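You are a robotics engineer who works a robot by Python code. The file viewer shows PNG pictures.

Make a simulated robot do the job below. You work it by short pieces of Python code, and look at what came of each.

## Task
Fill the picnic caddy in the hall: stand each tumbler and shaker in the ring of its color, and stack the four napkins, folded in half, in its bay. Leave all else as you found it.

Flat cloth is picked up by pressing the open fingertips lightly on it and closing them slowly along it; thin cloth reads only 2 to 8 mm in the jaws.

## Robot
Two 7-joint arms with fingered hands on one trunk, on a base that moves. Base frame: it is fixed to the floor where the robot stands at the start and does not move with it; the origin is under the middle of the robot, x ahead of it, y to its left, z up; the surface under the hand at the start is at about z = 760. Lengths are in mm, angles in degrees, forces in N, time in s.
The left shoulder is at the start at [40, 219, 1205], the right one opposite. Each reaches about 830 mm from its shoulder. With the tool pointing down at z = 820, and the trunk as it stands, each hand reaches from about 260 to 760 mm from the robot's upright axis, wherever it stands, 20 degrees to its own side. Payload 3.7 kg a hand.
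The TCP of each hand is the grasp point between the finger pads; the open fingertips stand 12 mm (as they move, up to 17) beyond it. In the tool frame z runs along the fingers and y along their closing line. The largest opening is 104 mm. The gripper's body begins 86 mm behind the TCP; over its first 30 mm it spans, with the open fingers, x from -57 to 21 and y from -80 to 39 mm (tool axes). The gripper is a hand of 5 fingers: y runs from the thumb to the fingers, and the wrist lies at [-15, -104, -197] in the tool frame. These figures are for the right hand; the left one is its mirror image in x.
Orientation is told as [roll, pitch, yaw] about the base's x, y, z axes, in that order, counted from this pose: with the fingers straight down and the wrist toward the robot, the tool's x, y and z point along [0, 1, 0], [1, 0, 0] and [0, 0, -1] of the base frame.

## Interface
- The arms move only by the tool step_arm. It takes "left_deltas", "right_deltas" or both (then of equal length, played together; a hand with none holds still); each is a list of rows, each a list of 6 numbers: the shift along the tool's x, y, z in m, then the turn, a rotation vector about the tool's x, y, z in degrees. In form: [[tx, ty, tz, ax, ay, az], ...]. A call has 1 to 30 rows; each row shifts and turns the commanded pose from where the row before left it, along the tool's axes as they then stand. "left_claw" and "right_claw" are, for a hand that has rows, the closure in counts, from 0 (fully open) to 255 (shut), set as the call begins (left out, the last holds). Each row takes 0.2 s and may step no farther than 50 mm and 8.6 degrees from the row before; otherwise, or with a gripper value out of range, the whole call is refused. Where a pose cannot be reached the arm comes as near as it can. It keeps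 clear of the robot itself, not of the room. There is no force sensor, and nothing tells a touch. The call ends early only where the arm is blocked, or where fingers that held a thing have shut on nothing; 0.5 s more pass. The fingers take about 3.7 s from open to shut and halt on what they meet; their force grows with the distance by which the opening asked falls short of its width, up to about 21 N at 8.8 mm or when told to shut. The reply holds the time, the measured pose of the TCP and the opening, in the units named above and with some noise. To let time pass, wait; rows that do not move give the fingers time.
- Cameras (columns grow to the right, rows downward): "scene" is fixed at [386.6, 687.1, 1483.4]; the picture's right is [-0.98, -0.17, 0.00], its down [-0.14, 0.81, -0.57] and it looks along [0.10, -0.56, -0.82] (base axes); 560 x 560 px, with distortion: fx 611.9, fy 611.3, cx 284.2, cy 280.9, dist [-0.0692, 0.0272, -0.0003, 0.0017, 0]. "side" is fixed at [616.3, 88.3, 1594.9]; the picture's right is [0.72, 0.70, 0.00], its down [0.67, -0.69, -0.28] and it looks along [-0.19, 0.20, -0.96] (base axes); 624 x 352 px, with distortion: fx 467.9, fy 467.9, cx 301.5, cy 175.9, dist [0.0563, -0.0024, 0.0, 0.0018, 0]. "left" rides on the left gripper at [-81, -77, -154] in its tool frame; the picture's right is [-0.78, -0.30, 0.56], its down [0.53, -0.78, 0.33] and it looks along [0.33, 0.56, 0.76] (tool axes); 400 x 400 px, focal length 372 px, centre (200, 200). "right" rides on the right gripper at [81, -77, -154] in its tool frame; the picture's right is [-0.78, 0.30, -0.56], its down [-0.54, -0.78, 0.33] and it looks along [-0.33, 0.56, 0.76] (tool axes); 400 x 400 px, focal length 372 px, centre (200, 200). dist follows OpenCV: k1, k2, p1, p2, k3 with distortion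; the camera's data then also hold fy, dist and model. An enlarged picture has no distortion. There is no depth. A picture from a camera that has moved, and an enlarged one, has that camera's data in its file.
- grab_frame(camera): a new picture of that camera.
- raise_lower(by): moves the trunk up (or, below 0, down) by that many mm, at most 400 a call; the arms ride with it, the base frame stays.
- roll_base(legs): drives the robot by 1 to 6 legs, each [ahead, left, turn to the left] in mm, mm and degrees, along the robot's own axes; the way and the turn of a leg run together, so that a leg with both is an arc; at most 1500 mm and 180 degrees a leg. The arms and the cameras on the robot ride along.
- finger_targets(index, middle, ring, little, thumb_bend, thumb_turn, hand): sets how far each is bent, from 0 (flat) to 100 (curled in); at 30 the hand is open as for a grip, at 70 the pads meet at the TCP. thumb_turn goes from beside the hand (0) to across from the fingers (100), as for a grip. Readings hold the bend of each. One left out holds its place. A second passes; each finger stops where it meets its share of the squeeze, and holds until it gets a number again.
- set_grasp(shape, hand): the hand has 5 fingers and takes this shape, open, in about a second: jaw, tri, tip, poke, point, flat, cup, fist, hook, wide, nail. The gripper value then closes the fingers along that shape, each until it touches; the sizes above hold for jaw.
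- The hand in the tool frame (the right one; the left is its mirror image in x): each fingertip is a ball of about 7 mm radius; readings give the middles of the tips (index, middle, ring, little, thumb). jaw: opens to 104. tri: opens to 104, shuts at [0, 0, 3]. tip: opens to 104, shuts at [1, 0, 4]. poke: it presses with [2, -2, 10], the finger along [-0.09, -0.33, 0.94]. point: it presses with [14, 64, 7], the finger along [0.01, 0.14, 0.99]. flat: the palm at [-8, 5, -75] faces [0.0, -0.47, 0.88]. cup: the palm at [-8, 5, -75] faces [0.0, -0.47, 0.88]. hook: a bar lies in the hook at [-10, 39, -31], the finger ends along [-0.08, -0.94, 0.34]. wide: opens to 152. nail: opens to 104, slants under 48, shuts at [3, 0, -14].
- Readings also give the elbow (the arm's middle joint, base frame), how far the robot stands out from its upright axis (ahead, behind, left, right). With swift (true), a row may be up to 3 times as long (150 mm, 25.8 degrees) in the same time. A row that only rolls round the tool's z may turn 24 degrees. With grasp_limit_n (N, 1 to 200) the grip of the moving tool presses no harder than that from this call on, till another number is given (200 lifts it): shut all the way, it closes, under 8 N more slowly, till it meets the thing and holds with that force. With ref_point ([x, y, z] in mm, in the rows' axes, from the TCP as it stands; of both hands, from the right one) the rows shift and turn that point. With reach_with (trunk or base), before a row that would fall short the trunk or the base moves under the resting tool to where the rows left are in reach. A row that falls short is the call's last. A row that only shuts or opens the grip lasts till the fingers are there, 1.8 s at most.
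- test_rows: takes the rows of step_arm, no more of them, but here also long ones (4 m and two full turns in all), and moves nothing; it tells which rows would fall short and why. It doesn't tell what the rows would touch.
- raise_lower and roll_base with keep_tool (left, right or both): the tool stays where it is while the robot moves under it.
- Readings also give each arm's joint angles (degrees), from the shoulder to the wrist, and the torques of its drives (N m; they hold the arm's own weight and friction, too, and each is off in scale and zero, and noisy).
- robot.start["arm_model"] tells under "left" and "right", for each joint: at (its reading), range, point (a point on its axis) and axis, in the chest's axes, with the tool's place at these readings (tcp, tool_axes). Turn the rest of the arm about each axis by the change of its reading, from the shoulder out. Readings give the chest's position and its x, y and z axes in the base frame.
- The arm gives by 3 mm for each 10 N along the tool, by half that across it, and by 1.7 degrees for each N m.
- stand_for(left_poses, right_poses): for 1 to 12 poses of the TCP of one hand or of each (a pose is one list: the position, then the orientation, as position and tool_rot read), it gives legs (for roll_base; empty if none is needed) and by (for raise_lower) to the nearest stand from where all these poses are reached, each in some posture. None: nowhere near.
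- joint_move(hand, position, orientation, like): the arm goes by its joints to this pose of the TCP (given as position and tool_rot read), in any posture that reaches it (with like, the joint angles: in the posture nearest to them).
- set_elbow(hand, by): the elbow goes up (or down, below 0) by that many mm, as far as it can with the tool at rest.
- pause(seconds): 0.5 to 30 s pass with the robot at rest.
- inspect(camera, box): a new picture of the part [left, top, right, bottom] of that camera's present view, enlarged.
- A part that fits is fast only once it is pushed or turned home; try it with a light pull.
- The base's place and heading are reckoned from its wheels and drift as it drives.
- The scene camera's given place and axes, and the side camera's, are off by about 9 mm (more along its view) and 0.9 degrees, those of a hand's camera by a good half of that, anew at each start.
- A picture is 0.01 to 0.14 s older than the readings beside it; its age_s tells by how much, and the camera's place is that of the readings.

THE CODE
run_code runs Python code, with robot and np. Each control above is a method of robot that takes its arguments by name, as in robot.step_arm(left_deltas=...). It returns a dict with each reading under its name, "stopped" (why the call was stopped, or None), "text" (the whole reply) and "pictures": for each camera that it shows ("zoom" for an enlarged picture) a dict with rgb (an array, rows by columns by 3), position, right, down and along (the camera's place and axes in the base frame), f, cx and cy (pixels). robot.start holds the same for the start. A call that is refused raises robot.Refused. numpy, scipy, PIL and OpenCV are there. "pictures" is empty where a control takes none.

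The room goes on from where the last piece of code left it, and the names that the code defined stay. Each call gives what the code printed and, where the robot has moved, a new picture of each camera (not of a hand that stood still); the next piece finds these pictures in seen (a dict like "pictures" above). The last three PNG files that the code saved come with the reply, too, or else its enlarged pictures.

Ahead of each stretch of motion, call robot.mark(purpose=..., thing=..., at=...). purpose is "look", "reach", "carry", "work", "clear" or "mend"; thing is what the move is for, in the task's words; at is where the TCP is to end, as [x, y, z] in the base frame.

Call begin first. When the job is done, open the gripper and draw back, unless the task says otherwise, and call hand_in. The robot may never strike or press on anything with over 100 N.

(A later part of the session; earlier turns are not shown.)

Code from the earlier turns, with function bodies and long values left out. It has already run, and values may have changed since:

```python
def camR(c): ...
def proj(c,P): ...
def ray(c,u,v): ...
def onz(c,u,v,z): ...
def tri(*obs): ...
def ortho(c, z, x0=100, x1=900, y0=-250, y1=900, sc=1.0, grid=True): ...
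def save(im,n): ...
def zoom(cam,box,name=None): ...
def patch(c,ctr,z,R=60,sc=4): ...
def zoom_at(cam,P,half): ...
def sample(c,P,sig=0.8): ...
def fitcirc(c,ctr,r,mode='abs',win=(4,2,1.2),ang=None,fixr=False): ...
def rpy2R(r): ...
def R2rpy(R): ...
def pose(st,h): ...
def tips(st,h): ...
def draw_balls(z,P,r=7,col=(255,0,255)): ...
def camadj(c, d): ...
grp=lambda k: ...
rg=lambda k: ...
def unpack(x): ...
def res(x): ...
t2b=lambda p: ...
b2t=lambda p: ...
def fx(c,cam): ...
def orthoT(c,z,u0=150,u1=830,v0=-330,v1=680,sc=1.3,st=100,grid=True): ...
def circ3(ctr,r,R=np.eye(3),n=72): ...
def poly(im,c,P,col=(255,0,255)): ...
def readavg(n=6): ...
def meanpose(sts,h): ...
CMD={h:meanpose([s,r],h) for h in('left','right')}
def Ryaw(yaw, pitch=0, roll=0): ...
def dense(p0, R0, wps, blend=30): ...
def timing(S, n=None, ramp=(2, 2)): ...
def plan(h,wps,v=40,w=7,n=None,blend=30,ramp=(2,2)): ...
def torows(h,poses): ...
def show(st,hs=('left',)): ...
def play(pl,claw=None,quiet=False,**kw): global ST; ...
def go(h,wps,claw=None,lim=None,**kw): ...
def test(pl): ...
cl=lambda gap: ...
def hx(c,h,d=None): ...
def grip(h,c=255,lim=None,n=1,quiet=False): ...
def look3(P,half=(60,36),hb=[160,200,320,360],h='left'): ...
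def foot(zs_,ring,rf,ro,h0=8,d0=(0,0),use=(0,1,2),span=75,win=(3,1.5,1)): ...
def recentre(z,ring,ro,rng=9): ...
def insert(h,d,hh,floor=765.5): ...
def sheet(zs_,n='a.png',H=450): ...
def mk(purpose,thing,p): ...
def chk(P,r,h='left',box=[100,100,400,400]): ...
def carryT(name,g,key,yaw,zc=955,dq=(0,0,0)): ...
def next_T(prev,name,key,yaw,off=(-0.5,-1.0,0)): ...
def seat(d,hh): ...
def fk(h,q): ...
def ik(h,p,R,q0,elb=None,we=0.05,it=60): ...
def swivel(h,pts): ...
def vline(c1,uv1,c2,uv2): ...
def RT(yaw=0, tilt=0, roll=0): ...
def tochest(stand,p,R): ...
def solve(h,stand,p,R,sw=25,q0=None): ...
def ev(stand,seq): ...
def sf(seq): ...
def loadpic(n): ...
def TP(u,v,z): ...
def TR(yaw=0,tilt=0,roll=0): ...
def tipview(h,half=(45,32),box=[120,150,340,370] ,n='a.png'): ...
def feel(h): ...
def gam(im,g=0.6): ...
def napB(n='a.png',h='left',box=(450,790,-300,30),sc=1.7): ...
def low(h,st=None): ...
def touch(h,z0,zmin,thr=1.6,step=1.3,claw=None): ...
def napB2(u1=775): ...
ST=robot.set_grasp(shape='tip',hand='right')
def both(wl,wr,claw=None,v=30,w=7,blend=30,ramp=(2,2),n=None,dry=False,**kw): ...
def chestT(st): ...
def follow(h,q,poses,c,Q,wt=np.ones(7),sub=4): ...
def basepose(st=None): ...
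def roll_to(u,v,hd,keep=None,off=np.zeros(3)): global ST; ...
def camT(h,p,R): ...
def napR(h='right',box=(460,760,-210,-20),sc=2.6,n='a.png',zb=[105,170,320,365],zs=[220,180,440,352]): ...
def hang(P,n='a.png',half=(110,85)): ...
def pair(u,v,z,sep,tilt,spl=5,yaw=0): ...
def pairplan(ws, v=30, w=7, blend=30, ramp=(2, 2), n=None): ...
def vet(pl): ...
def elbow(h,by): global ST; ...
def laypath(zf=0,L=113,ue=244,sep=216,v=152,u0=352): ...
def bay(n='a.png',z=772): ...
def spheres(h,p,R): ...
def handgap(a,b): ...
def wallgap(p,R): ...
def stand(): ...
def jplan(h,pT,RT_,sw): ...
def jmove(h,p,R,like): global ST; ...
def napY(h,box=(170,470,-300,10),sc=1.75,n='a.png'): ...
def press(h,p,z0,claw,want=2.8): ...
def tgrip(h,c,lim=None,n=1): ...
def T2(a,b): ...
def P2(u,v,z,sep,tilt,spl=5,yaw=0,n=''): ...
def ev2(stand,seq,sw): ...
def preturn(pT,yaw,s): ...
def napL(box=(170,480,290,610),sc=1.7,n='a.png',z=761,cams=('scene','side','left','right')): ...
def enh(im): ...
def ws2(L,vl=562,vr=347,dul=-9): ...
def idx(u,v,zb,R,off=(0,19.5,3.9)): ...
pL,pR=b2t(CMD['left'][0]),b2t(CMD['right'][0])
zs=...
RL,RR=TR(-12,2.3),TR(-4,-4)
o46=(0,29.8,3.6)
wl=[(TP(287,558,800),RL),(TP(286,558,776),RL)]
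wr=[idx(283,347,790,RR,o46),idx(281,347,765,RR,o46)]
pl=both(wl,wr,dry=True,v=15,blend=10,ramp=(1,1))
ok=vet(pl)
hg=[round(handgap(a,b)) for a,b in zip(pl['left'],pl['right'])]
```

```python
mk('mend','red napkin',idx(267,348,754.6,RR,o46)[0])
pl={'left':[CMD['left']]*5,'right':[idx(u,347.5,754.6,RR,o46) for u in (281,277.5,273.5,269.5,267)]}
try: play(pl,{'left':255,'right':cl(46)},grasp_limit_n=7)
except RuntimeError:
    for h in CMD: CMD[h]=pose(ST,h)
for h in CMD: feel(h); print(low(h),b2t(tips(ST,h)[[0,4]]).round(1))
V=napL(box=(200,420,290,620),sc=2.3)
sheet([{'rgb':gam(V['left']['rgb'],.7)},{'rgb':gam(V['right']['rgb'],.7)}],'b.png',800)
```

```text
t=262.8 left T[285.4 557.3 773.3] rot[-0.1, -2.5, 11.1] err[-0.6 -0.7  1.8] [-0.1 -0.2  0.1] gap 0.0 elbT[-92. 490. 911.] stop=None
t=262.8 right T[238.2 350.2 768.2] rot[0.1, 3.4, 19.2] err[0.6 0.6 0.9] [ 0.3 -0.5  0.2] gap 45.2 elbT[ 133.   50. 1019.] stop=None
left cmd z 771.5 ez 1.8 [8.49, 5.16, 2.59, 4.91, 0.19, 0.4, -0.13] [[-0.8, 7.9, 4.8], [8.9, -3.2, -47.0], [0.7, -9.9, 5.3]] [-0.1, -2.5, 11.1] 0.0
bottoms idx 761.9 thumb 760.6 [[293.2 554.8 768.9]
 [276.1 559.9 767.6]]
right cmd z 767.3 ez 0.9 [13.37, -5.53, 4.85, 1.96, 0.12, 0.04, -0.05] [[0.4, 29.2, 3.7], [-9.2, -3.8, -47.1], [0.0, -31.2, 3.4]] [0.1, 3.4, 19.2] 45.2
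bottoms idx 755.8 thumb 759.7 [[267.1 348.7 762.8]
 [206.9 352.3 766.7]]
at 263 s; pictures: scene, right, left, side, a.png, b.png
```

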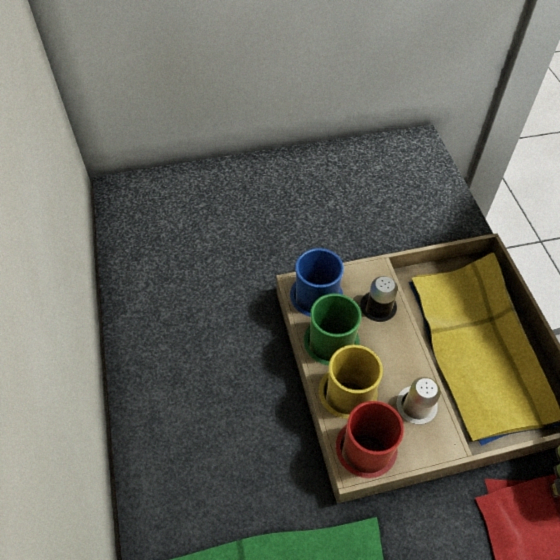

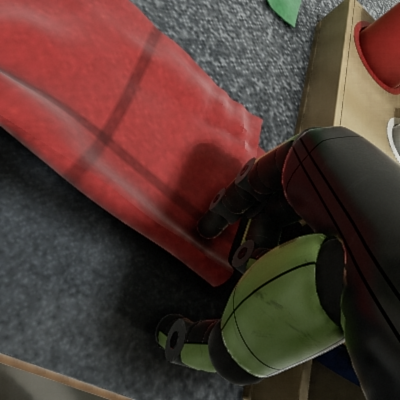

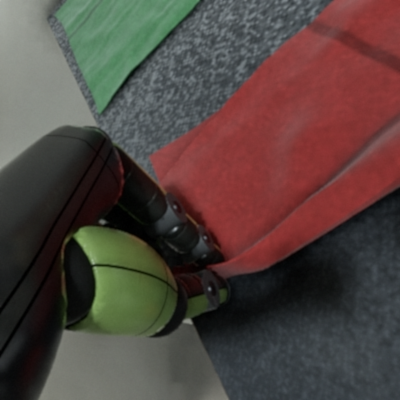

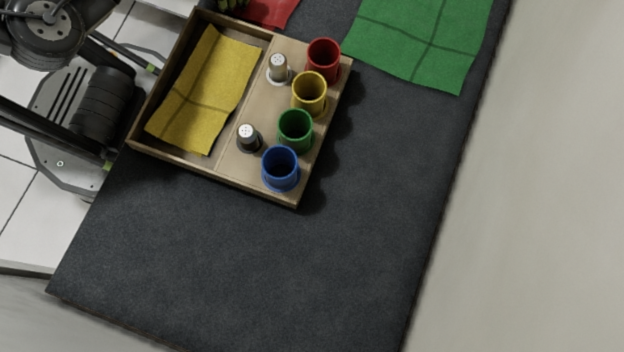

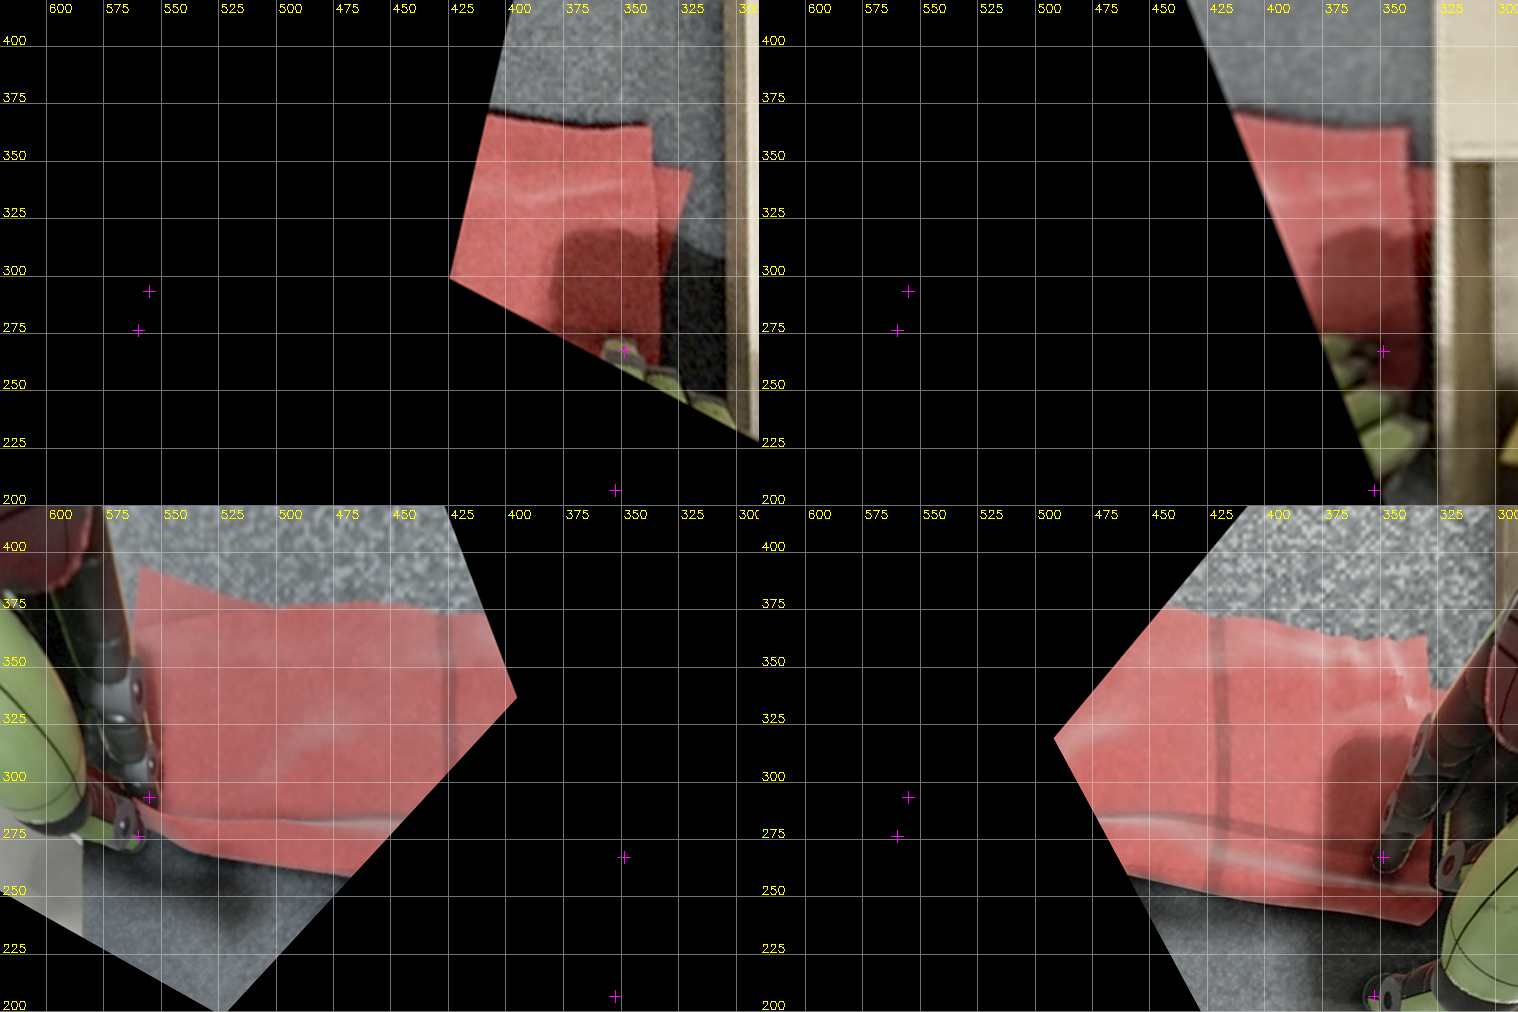

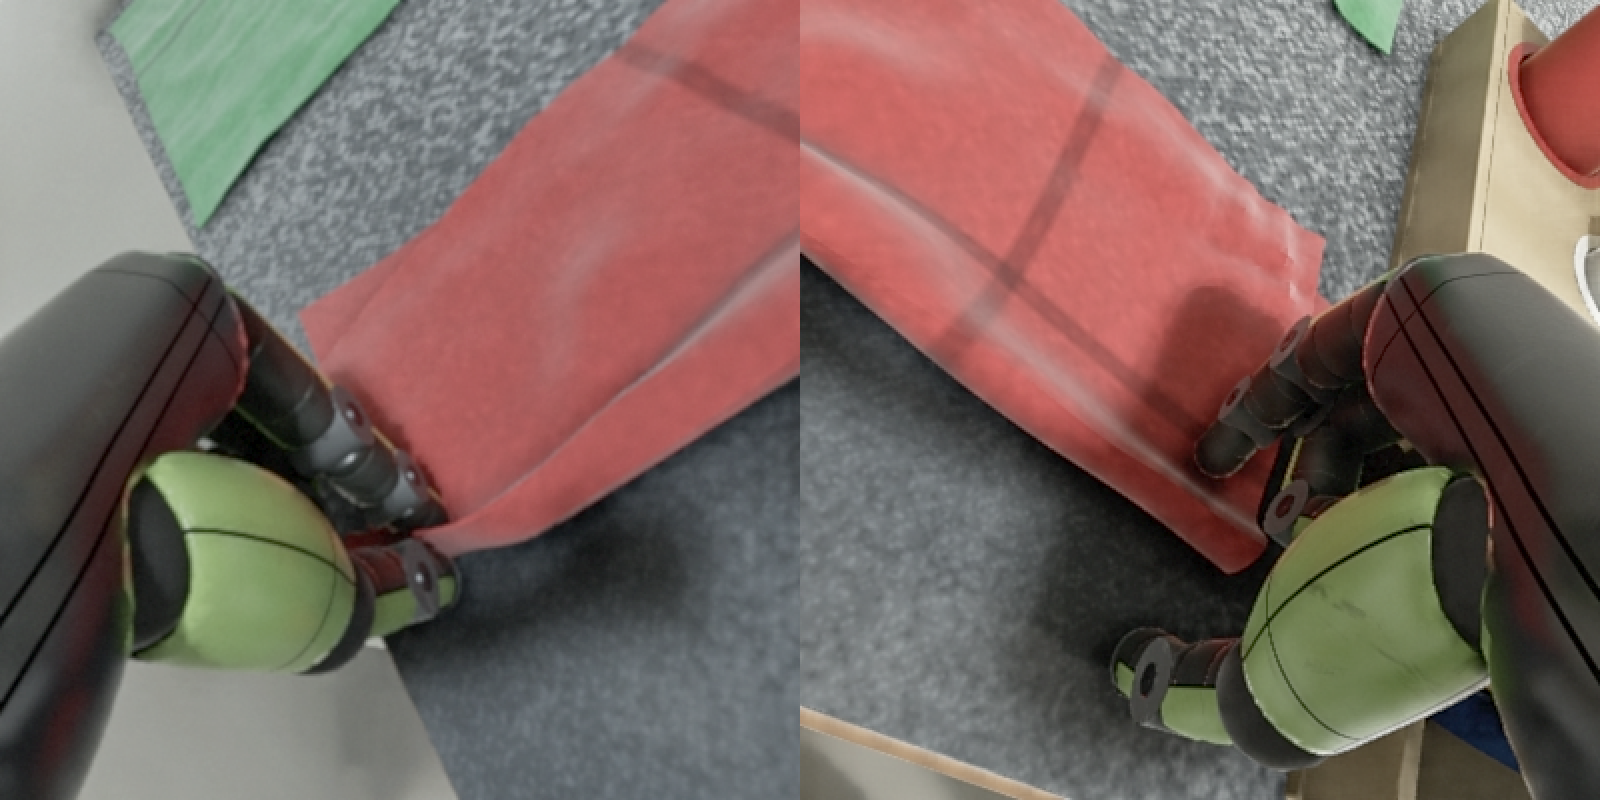

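```python
RR=TR(-4,-1.2)
mk('mend','red napkin',idx(267,348,754.8,RR,o46)[0])
play({'right':[idx(267,348,754.8,RR,o46)]},{'right':cl(46)},quiet=True); feel('right'); print(low('right'))
tgrip('right',255,7,2); print(b2t(tips(ST,'right')[[0,4]]).round(1),ST['right_bend'])
V=napL(box=(200,420,290,620),sc=2.3)
sheet([{'rgb':gam(V['left']['rgb'],.7)},{'rgb':gam(V['right']['rgb'],.7)}],'b.png',800)
```

```text
right cmd z 766.0 ez 0.8 [14.26, -5.49, 5.41, 1.9, -0.39, 0.13, 0.06] [[0.8, 28.6, 4.1], [-9.2, -3.8, -47.1], [0.0, -31.2, 3.4]] [0.2, 1.1, 19.2] 45.3
bottoms idx 755.2 thumb 757.0
t=267.1 right T[237.4 350.9 767.1] rot[0.2, 1.0, 19.1] err[0.  0.9 1.1] [ 0.3 -0.1  0.1] gap 0.0 elbT[ 130.   51. 1017.] stop=None
right cmd z 766.0 ez 1.1 [13.03, -5.57, 4.86, 2.48, 0.18, 0.01, -0.02] [[0.8, 8.6, 4.8], [-9.3, -2.8, -54.0], [0.1, -5.5, 3.6]] [0.2, 1.0, 19.1] 0.0
bottoms idx 755.2 thumb 756.6
[[245.9 351.2 762.2]
 [231.9 351.4 763.6]] [64.0, 97.0, 99.0, 100.0, 70.0, 100.0]
at 267 s; pictures: scene, right, side, a.png, b.png
```

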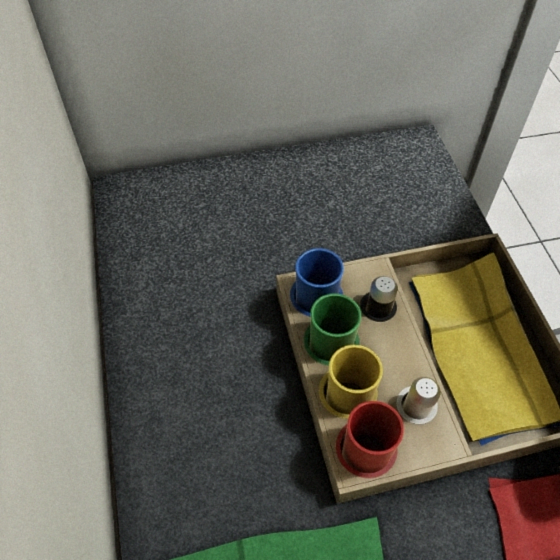

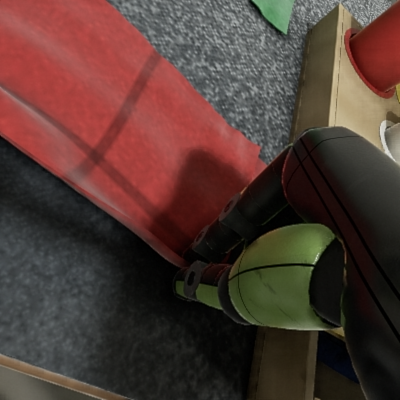

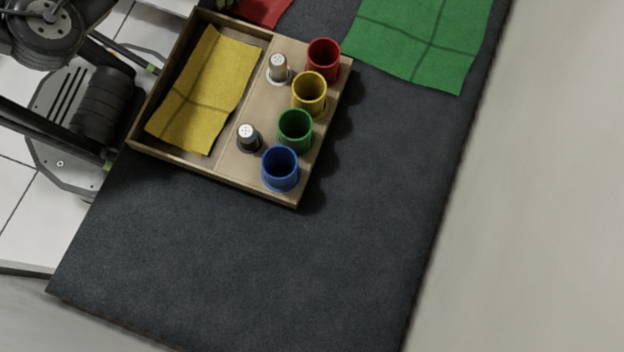

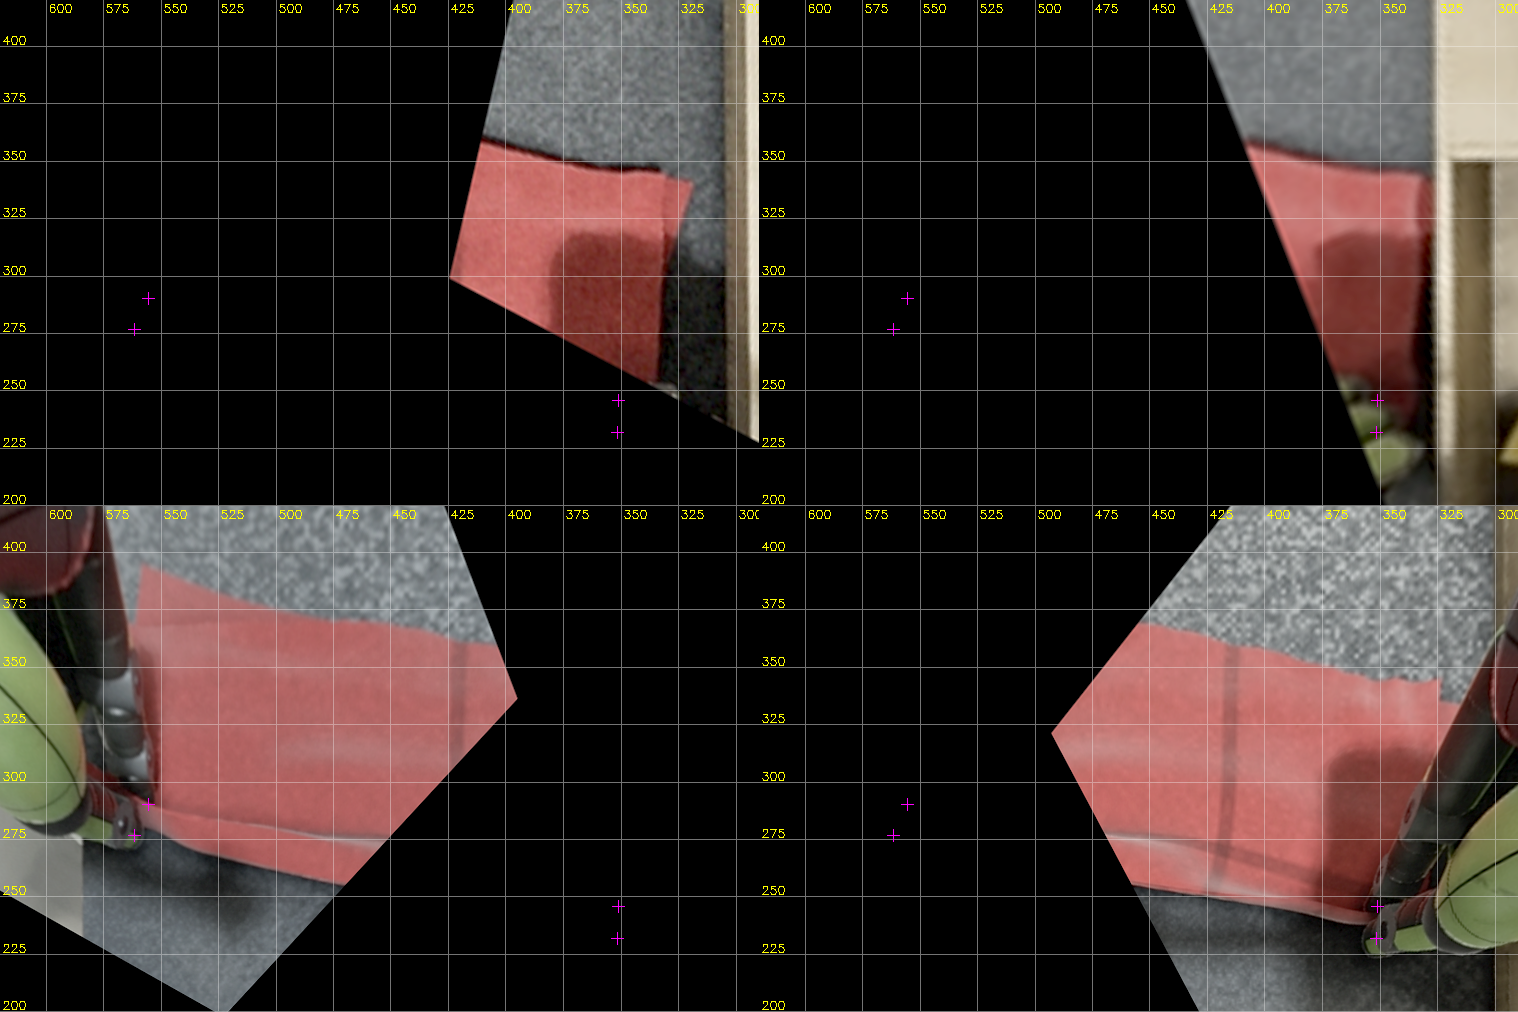

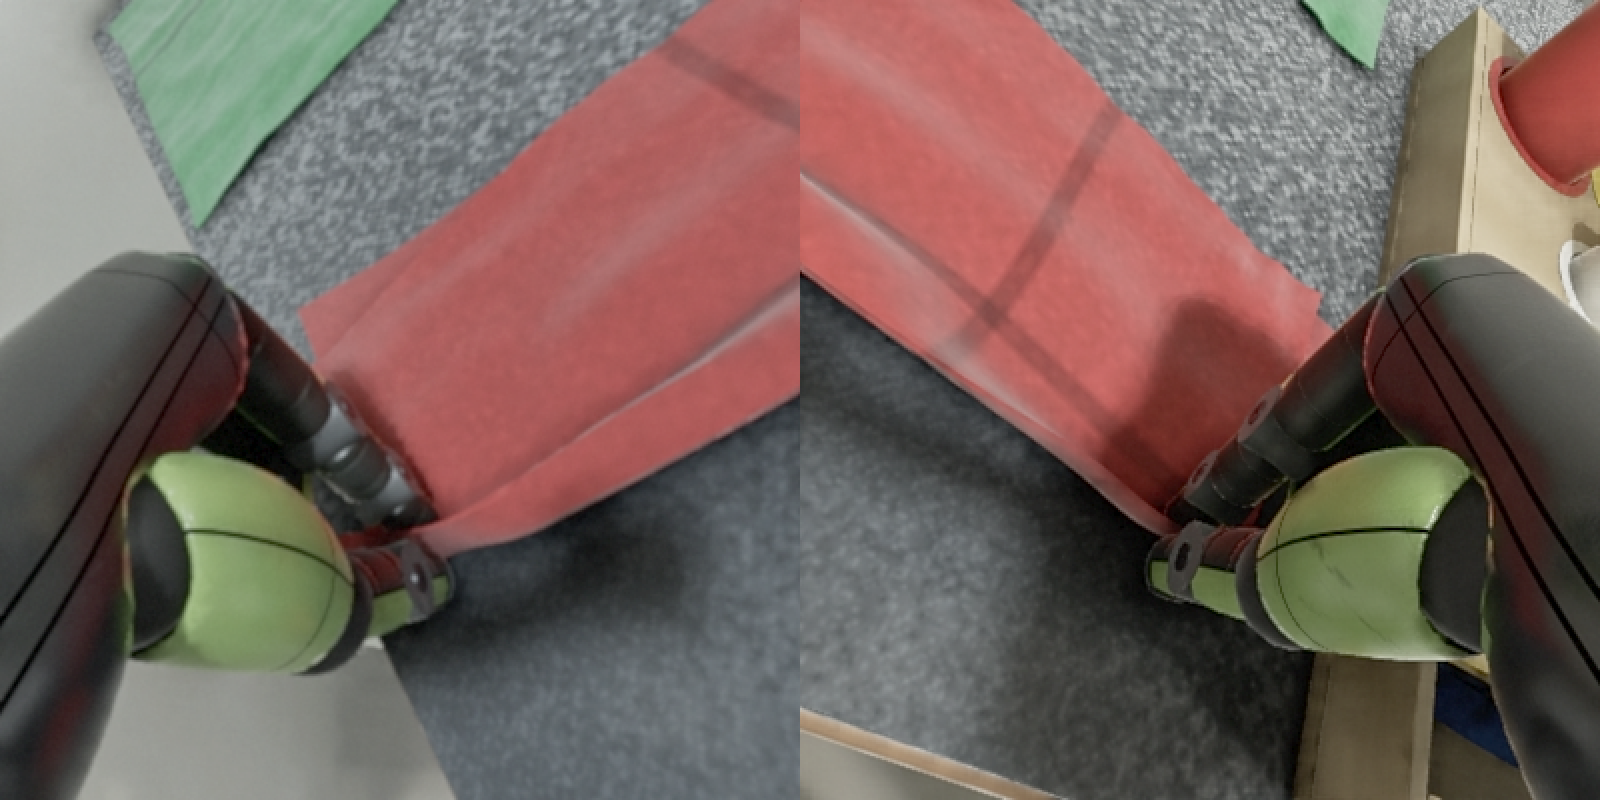

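```python
mk('mend','red napkin',TP(290,556,771))
RL=TR(-12,0)
pl={'left':[(TP(u,v,z),RL) for u,v,z in ((286,558,772),(286.5,557.7,771.6),(287,557.4,771.2),(287.5,557.1,771),(288,556.8,770.8),(288.5,556.5,770.7),(289,556.2,770.6),(289.5,556,770.6),(290,556,770.6),(290,556,770.6))]}
try: play(pl,{'left':cl(56)})
except RuntimeError: CMD['left']=pose(ST,'left')
for h in CMD: feel(h); print(low(h),b2t(tips(ST,h)[[0,4]]).round(1))
V=napL(box=(200,420,290,620),sc=2.3)
sheet([{'rgb':gam(V['left']['rgb'],.7)},{'rgb':gam(V['right']['rgb'],.7)}],'b.png',800)
```

```text
t=269.5 left T[289.5 555.1 771.2] rot[-0.2, -0.4, 11.0] err[-0.5 -0.9  0.6] [-0.1 -0.4 -0. ] gap 57.2 elbT[-83. 491. 913.] stop=None
left cmd z 770.6 ez 0.6 [9.98, 5.26, 2.67, 5.29, 0.42, 0.56, -0.05] [[0.3, 35.8, 4.2], [9.2, -3.7, -46.7], [-0.8, -36.6, 3.5]] [-0.2, -0.4, 11.0] 57.2
bottoms idx 760.2 thumb 760.4 [[324.6 547.9 767.2]
 [253.6 561.9 767.4]]
right cmd z 766.0 ez 1.1 [13.13, -5.66, 4.8, 2.29, 0.14, 0.03, -0.03] [[0.8, 8.6, 4.8], [-9.2, -1.9, -58.7], [0.1, -5.5, 3.6]] [0.2, 1.0, 19.1] 0.0
bottoms idx 755.2 thumb 756.6 [[245.9 351.2 762.2]
 [231.8 351.5 763.6]]
at 269 s; pictures: scene, left, side, a.png, b.png
```

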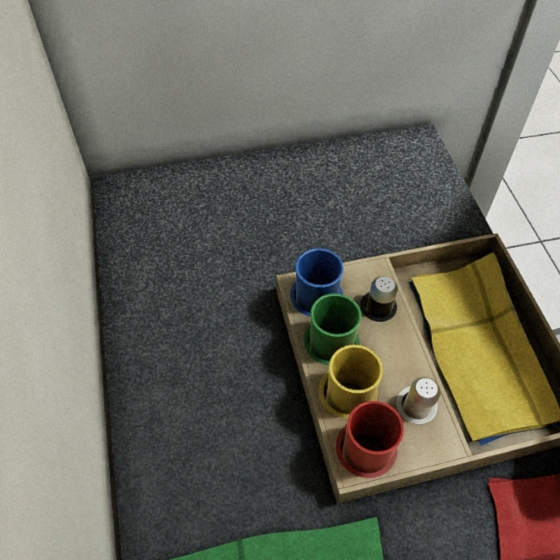

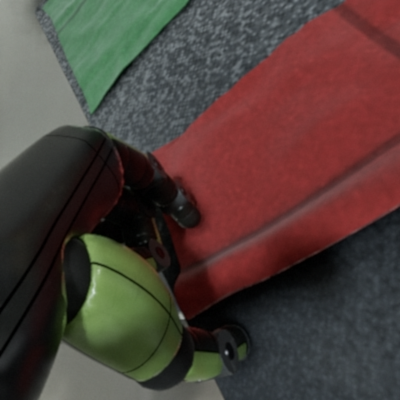

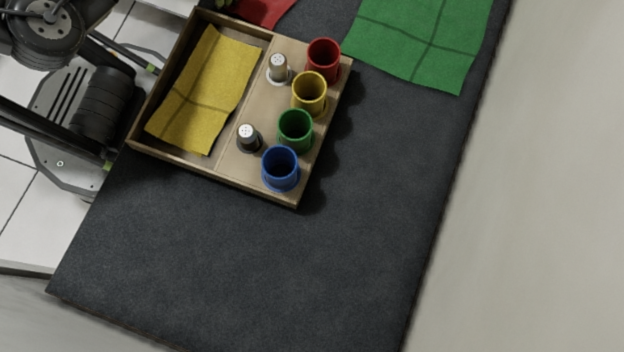

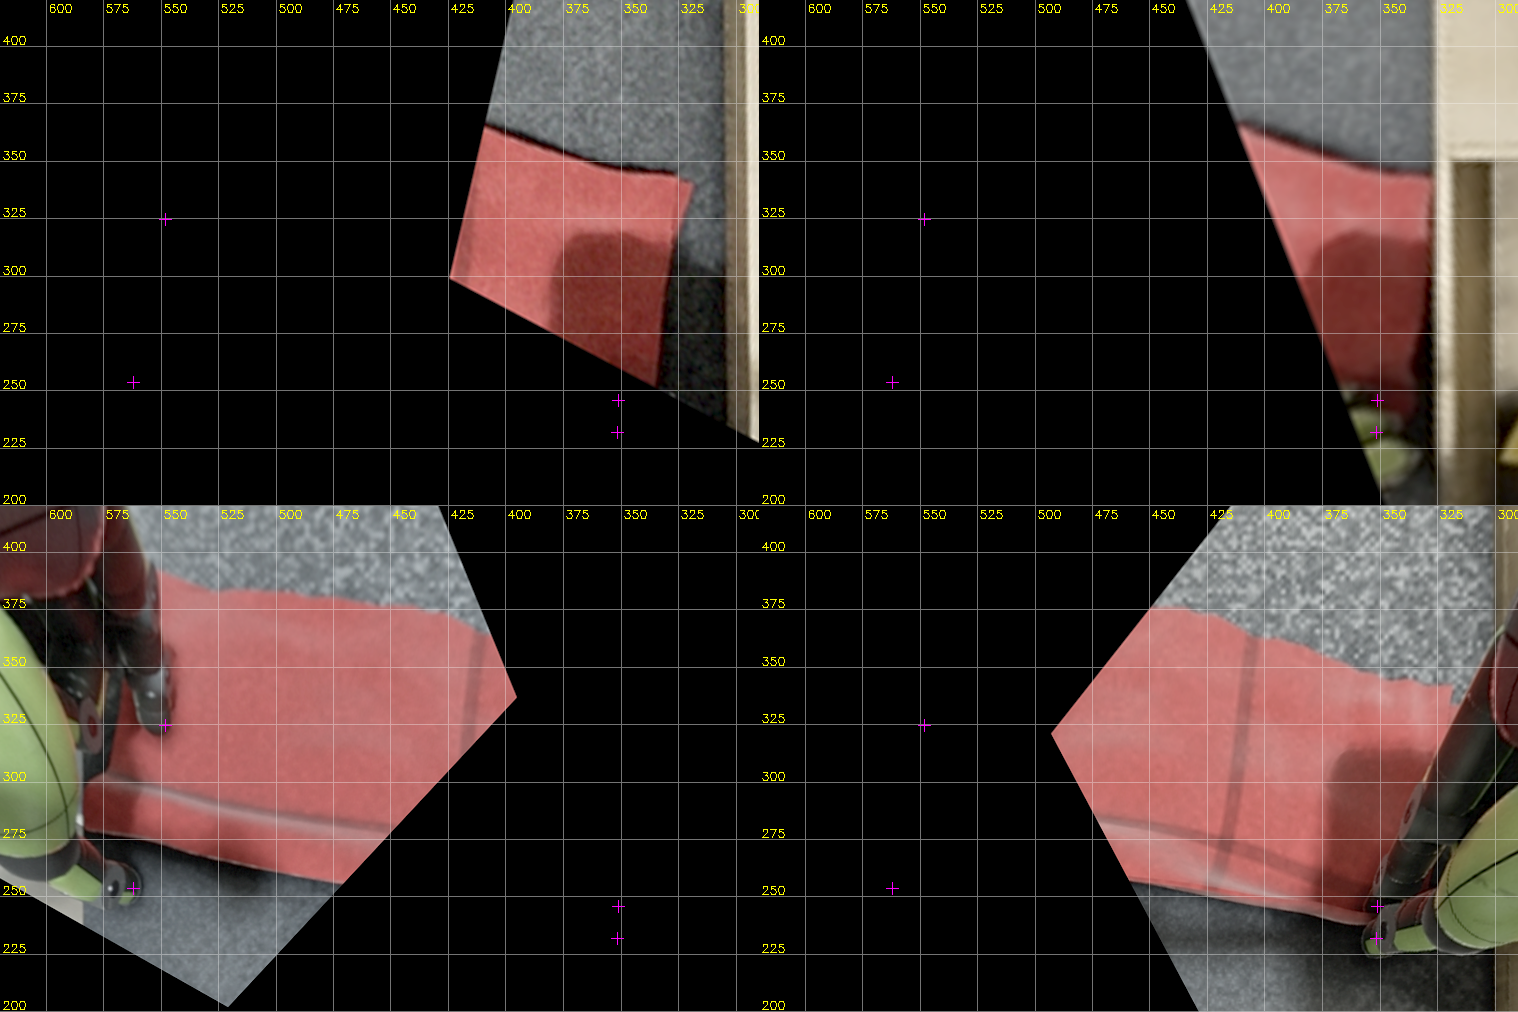

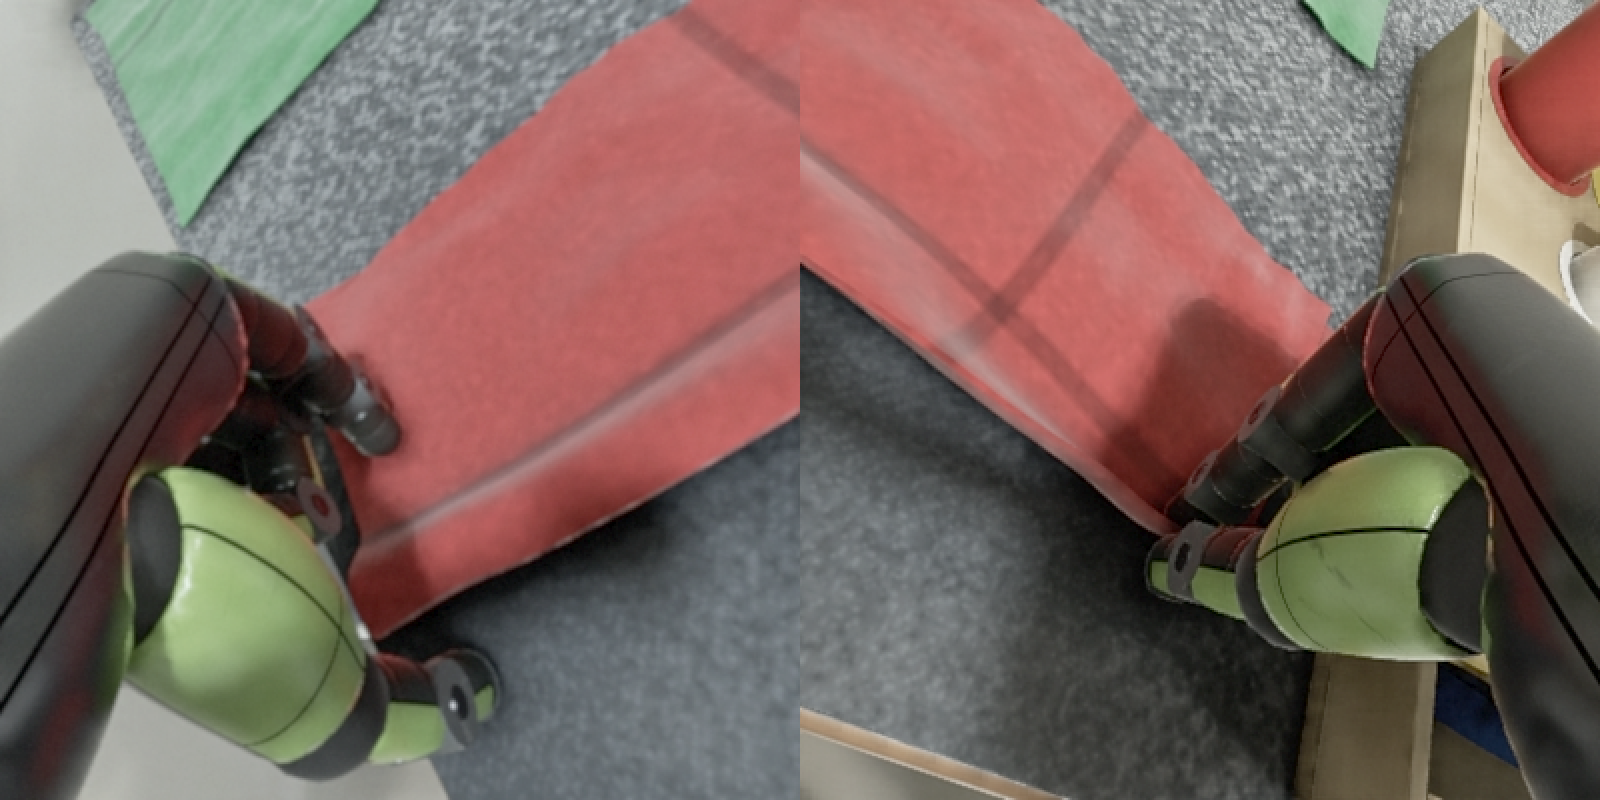

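```python
mk('mend','red napkin',TP(288,557,771.5))
try:
    play({'left':[(TP(u,v,z),RL) for u,v,z in ((294,555,770.1),(298,554,770.1),(299,554,774),(298,554.5,779))]},{'left':cl(56)},quiet=True)
    RL2=TR(-12,1)
    play({'left':[(TP(u,v,z),RL2) for u,v,z in ((296,555,780),(294,555.5,780),(292,556,780),(290.5,556.5,780),(289,557,780),(288.5,557,779),(288.5,557,776),(288.5,557,773),(288.5,557,771.6))]},{'left':cl(18)},quiet=True)
except RuntimeError: CMD['left']=pose(ST,'left')
feel('left'); print(low('left'),b2t(tips(ST,'left')[[0,4]]).round(1))
V=napL(box=(200,420,290,620),sc=2.3)
sheet([{'rgb':gam(V['left']['rgb'],.7)},{'rgb':gam(V['right']['rgb'],.7)}],'b.png',800)
```

```text
left cmd z 771.6 ez 0.3 [10.06, 4.46, 2.37, 5.43, 0.29, 0.77, -0.13] [[-0.1, 16.0, 4.2], [9.2, -3.7, -46.7], [-0.6, -16.3, 2.6]] [0.0, -1.1, 11.0] 17.5
bottoms idx 761.0 thumb 762.0 [[303.7 553.4 768. ]
 [272.  559.6 769. ]]
at 273 s; pictures: scene, left, side, a.png, b.png
```

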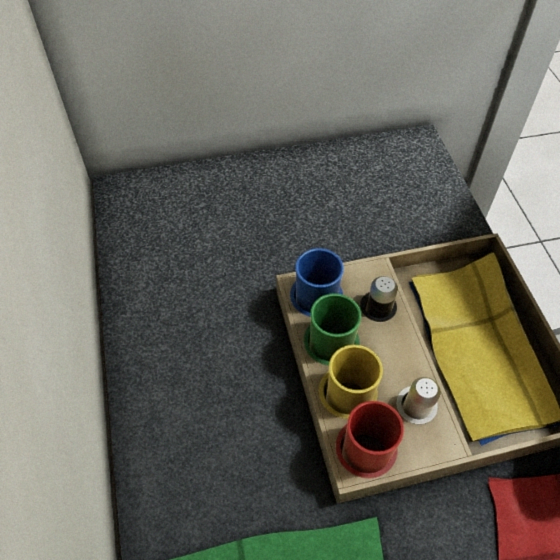

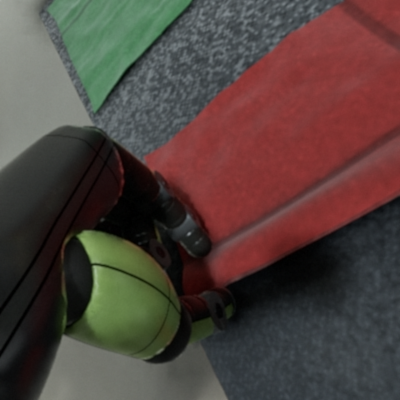

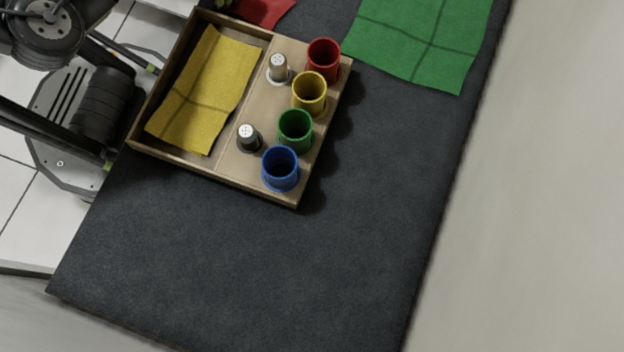

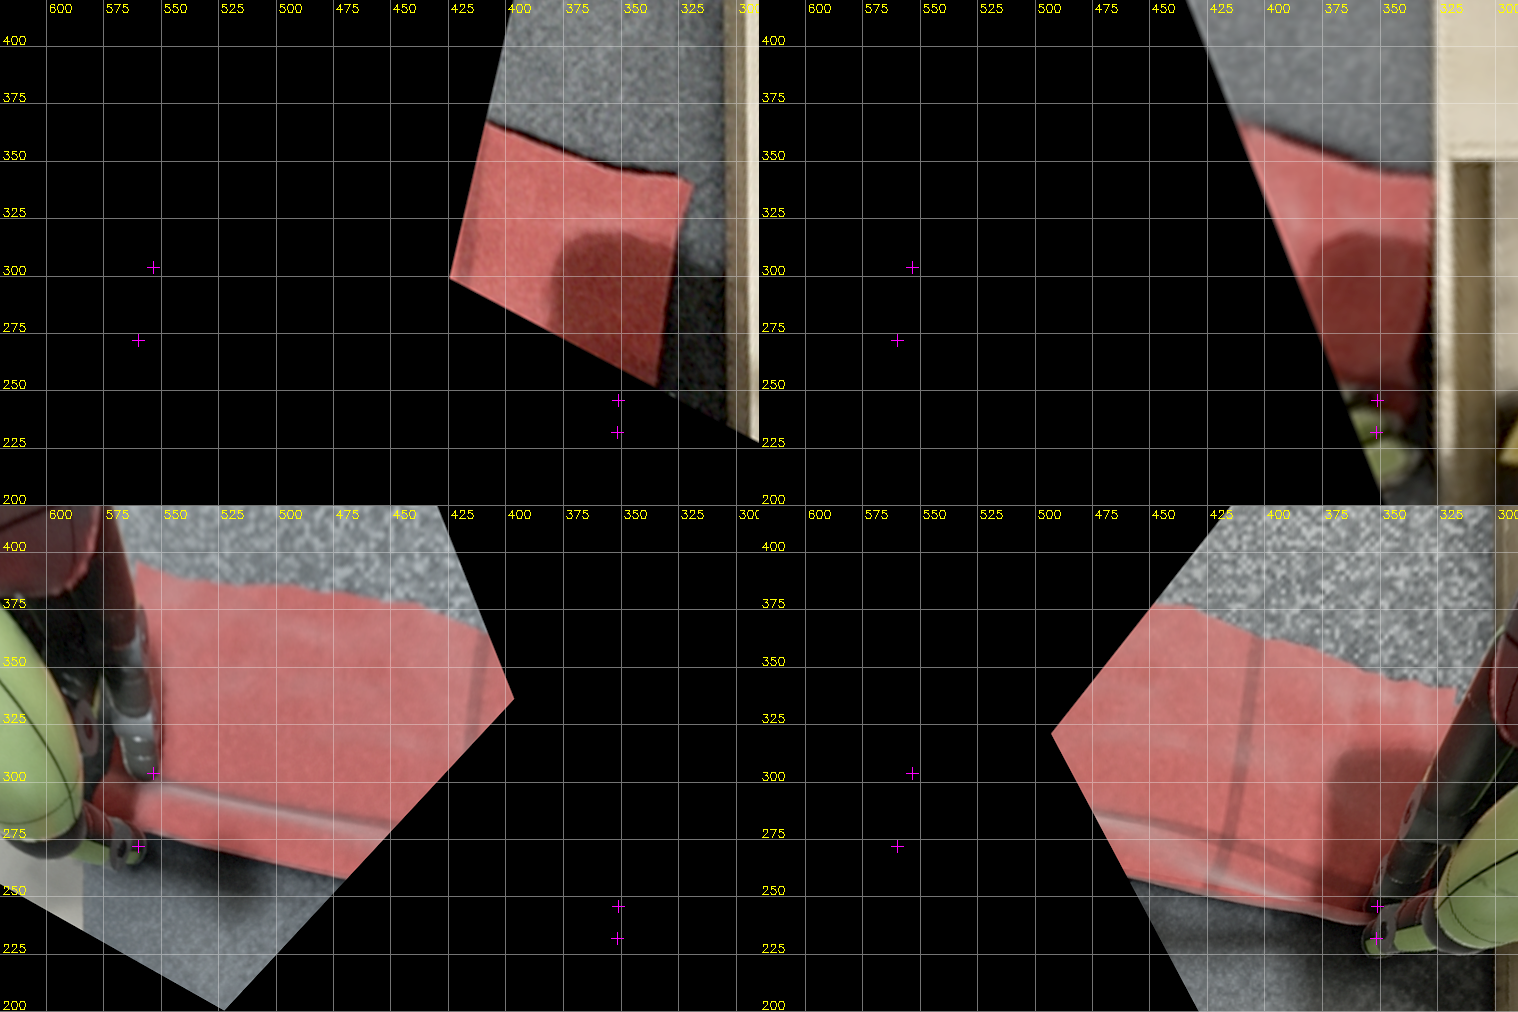

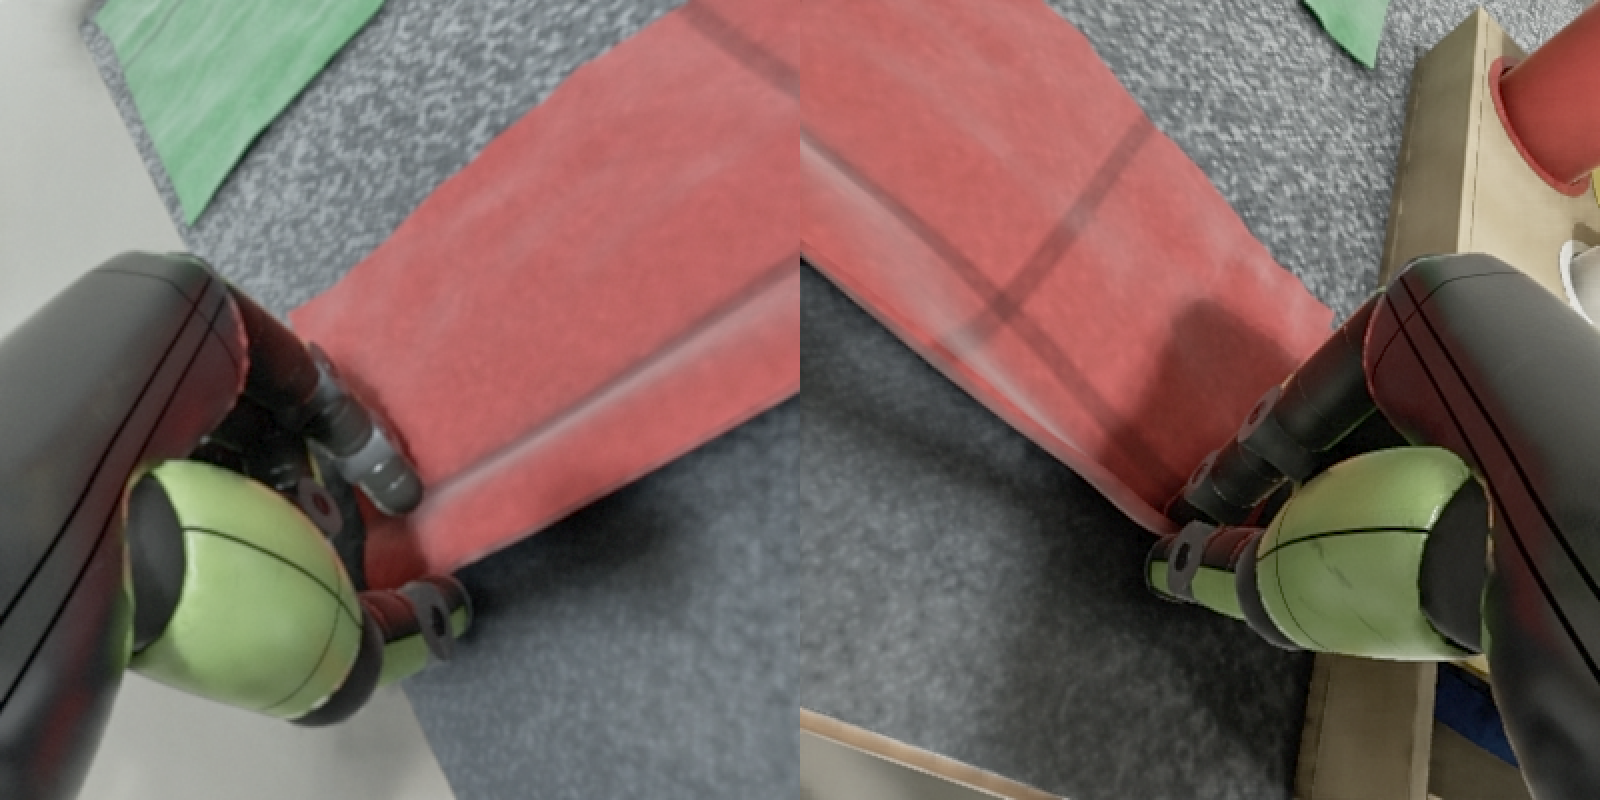

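```python
mk('mend','red napkin',TP(292.5,556.3,771.6))
try:
    play({'left':[(TP(288.5+d,557-d*.2,771.6),RL2) for d in (.8,1.6,2.4,3.2,4,4,4)]},{'left':255},grasp_limit_n=7,quiet=True)
except RuntimeError: CMD['left']=pose(ST,'left')
feel('left'); print(low('left'),b2t(tips(ST,'left')[[0,4]]).round(1),ST['left_bend'])
V=napL(box=(200,420,290,620),sc=2.3)
sheet([{'rgb':gam(V['left']['rgb'],.7)},{'rgb':gam(V['right']['rgb'],.7)}],'b.png',800)
```

```text
left cmd z 771.6 ez 1.4 [9.23, 3.82, 2.11, 4.75, 0.41, 0.77, -0.1] [[-1.4, 5.9, 5.7], [8.8, -1.8, -59.6], [2.4, -7.6, 3.5]] [0.0, -1.1, 11.0] 0.0
bottoms idx 760.4 thumb 762.4 [[296.8 553.6 767.4]
 [284.3 560.2 769.4]] [68.0, 100.0, 100.0, 100.0, 70.0, 100.0]
at 276 s; pictures: scene, left, side, a.png, b.png
```

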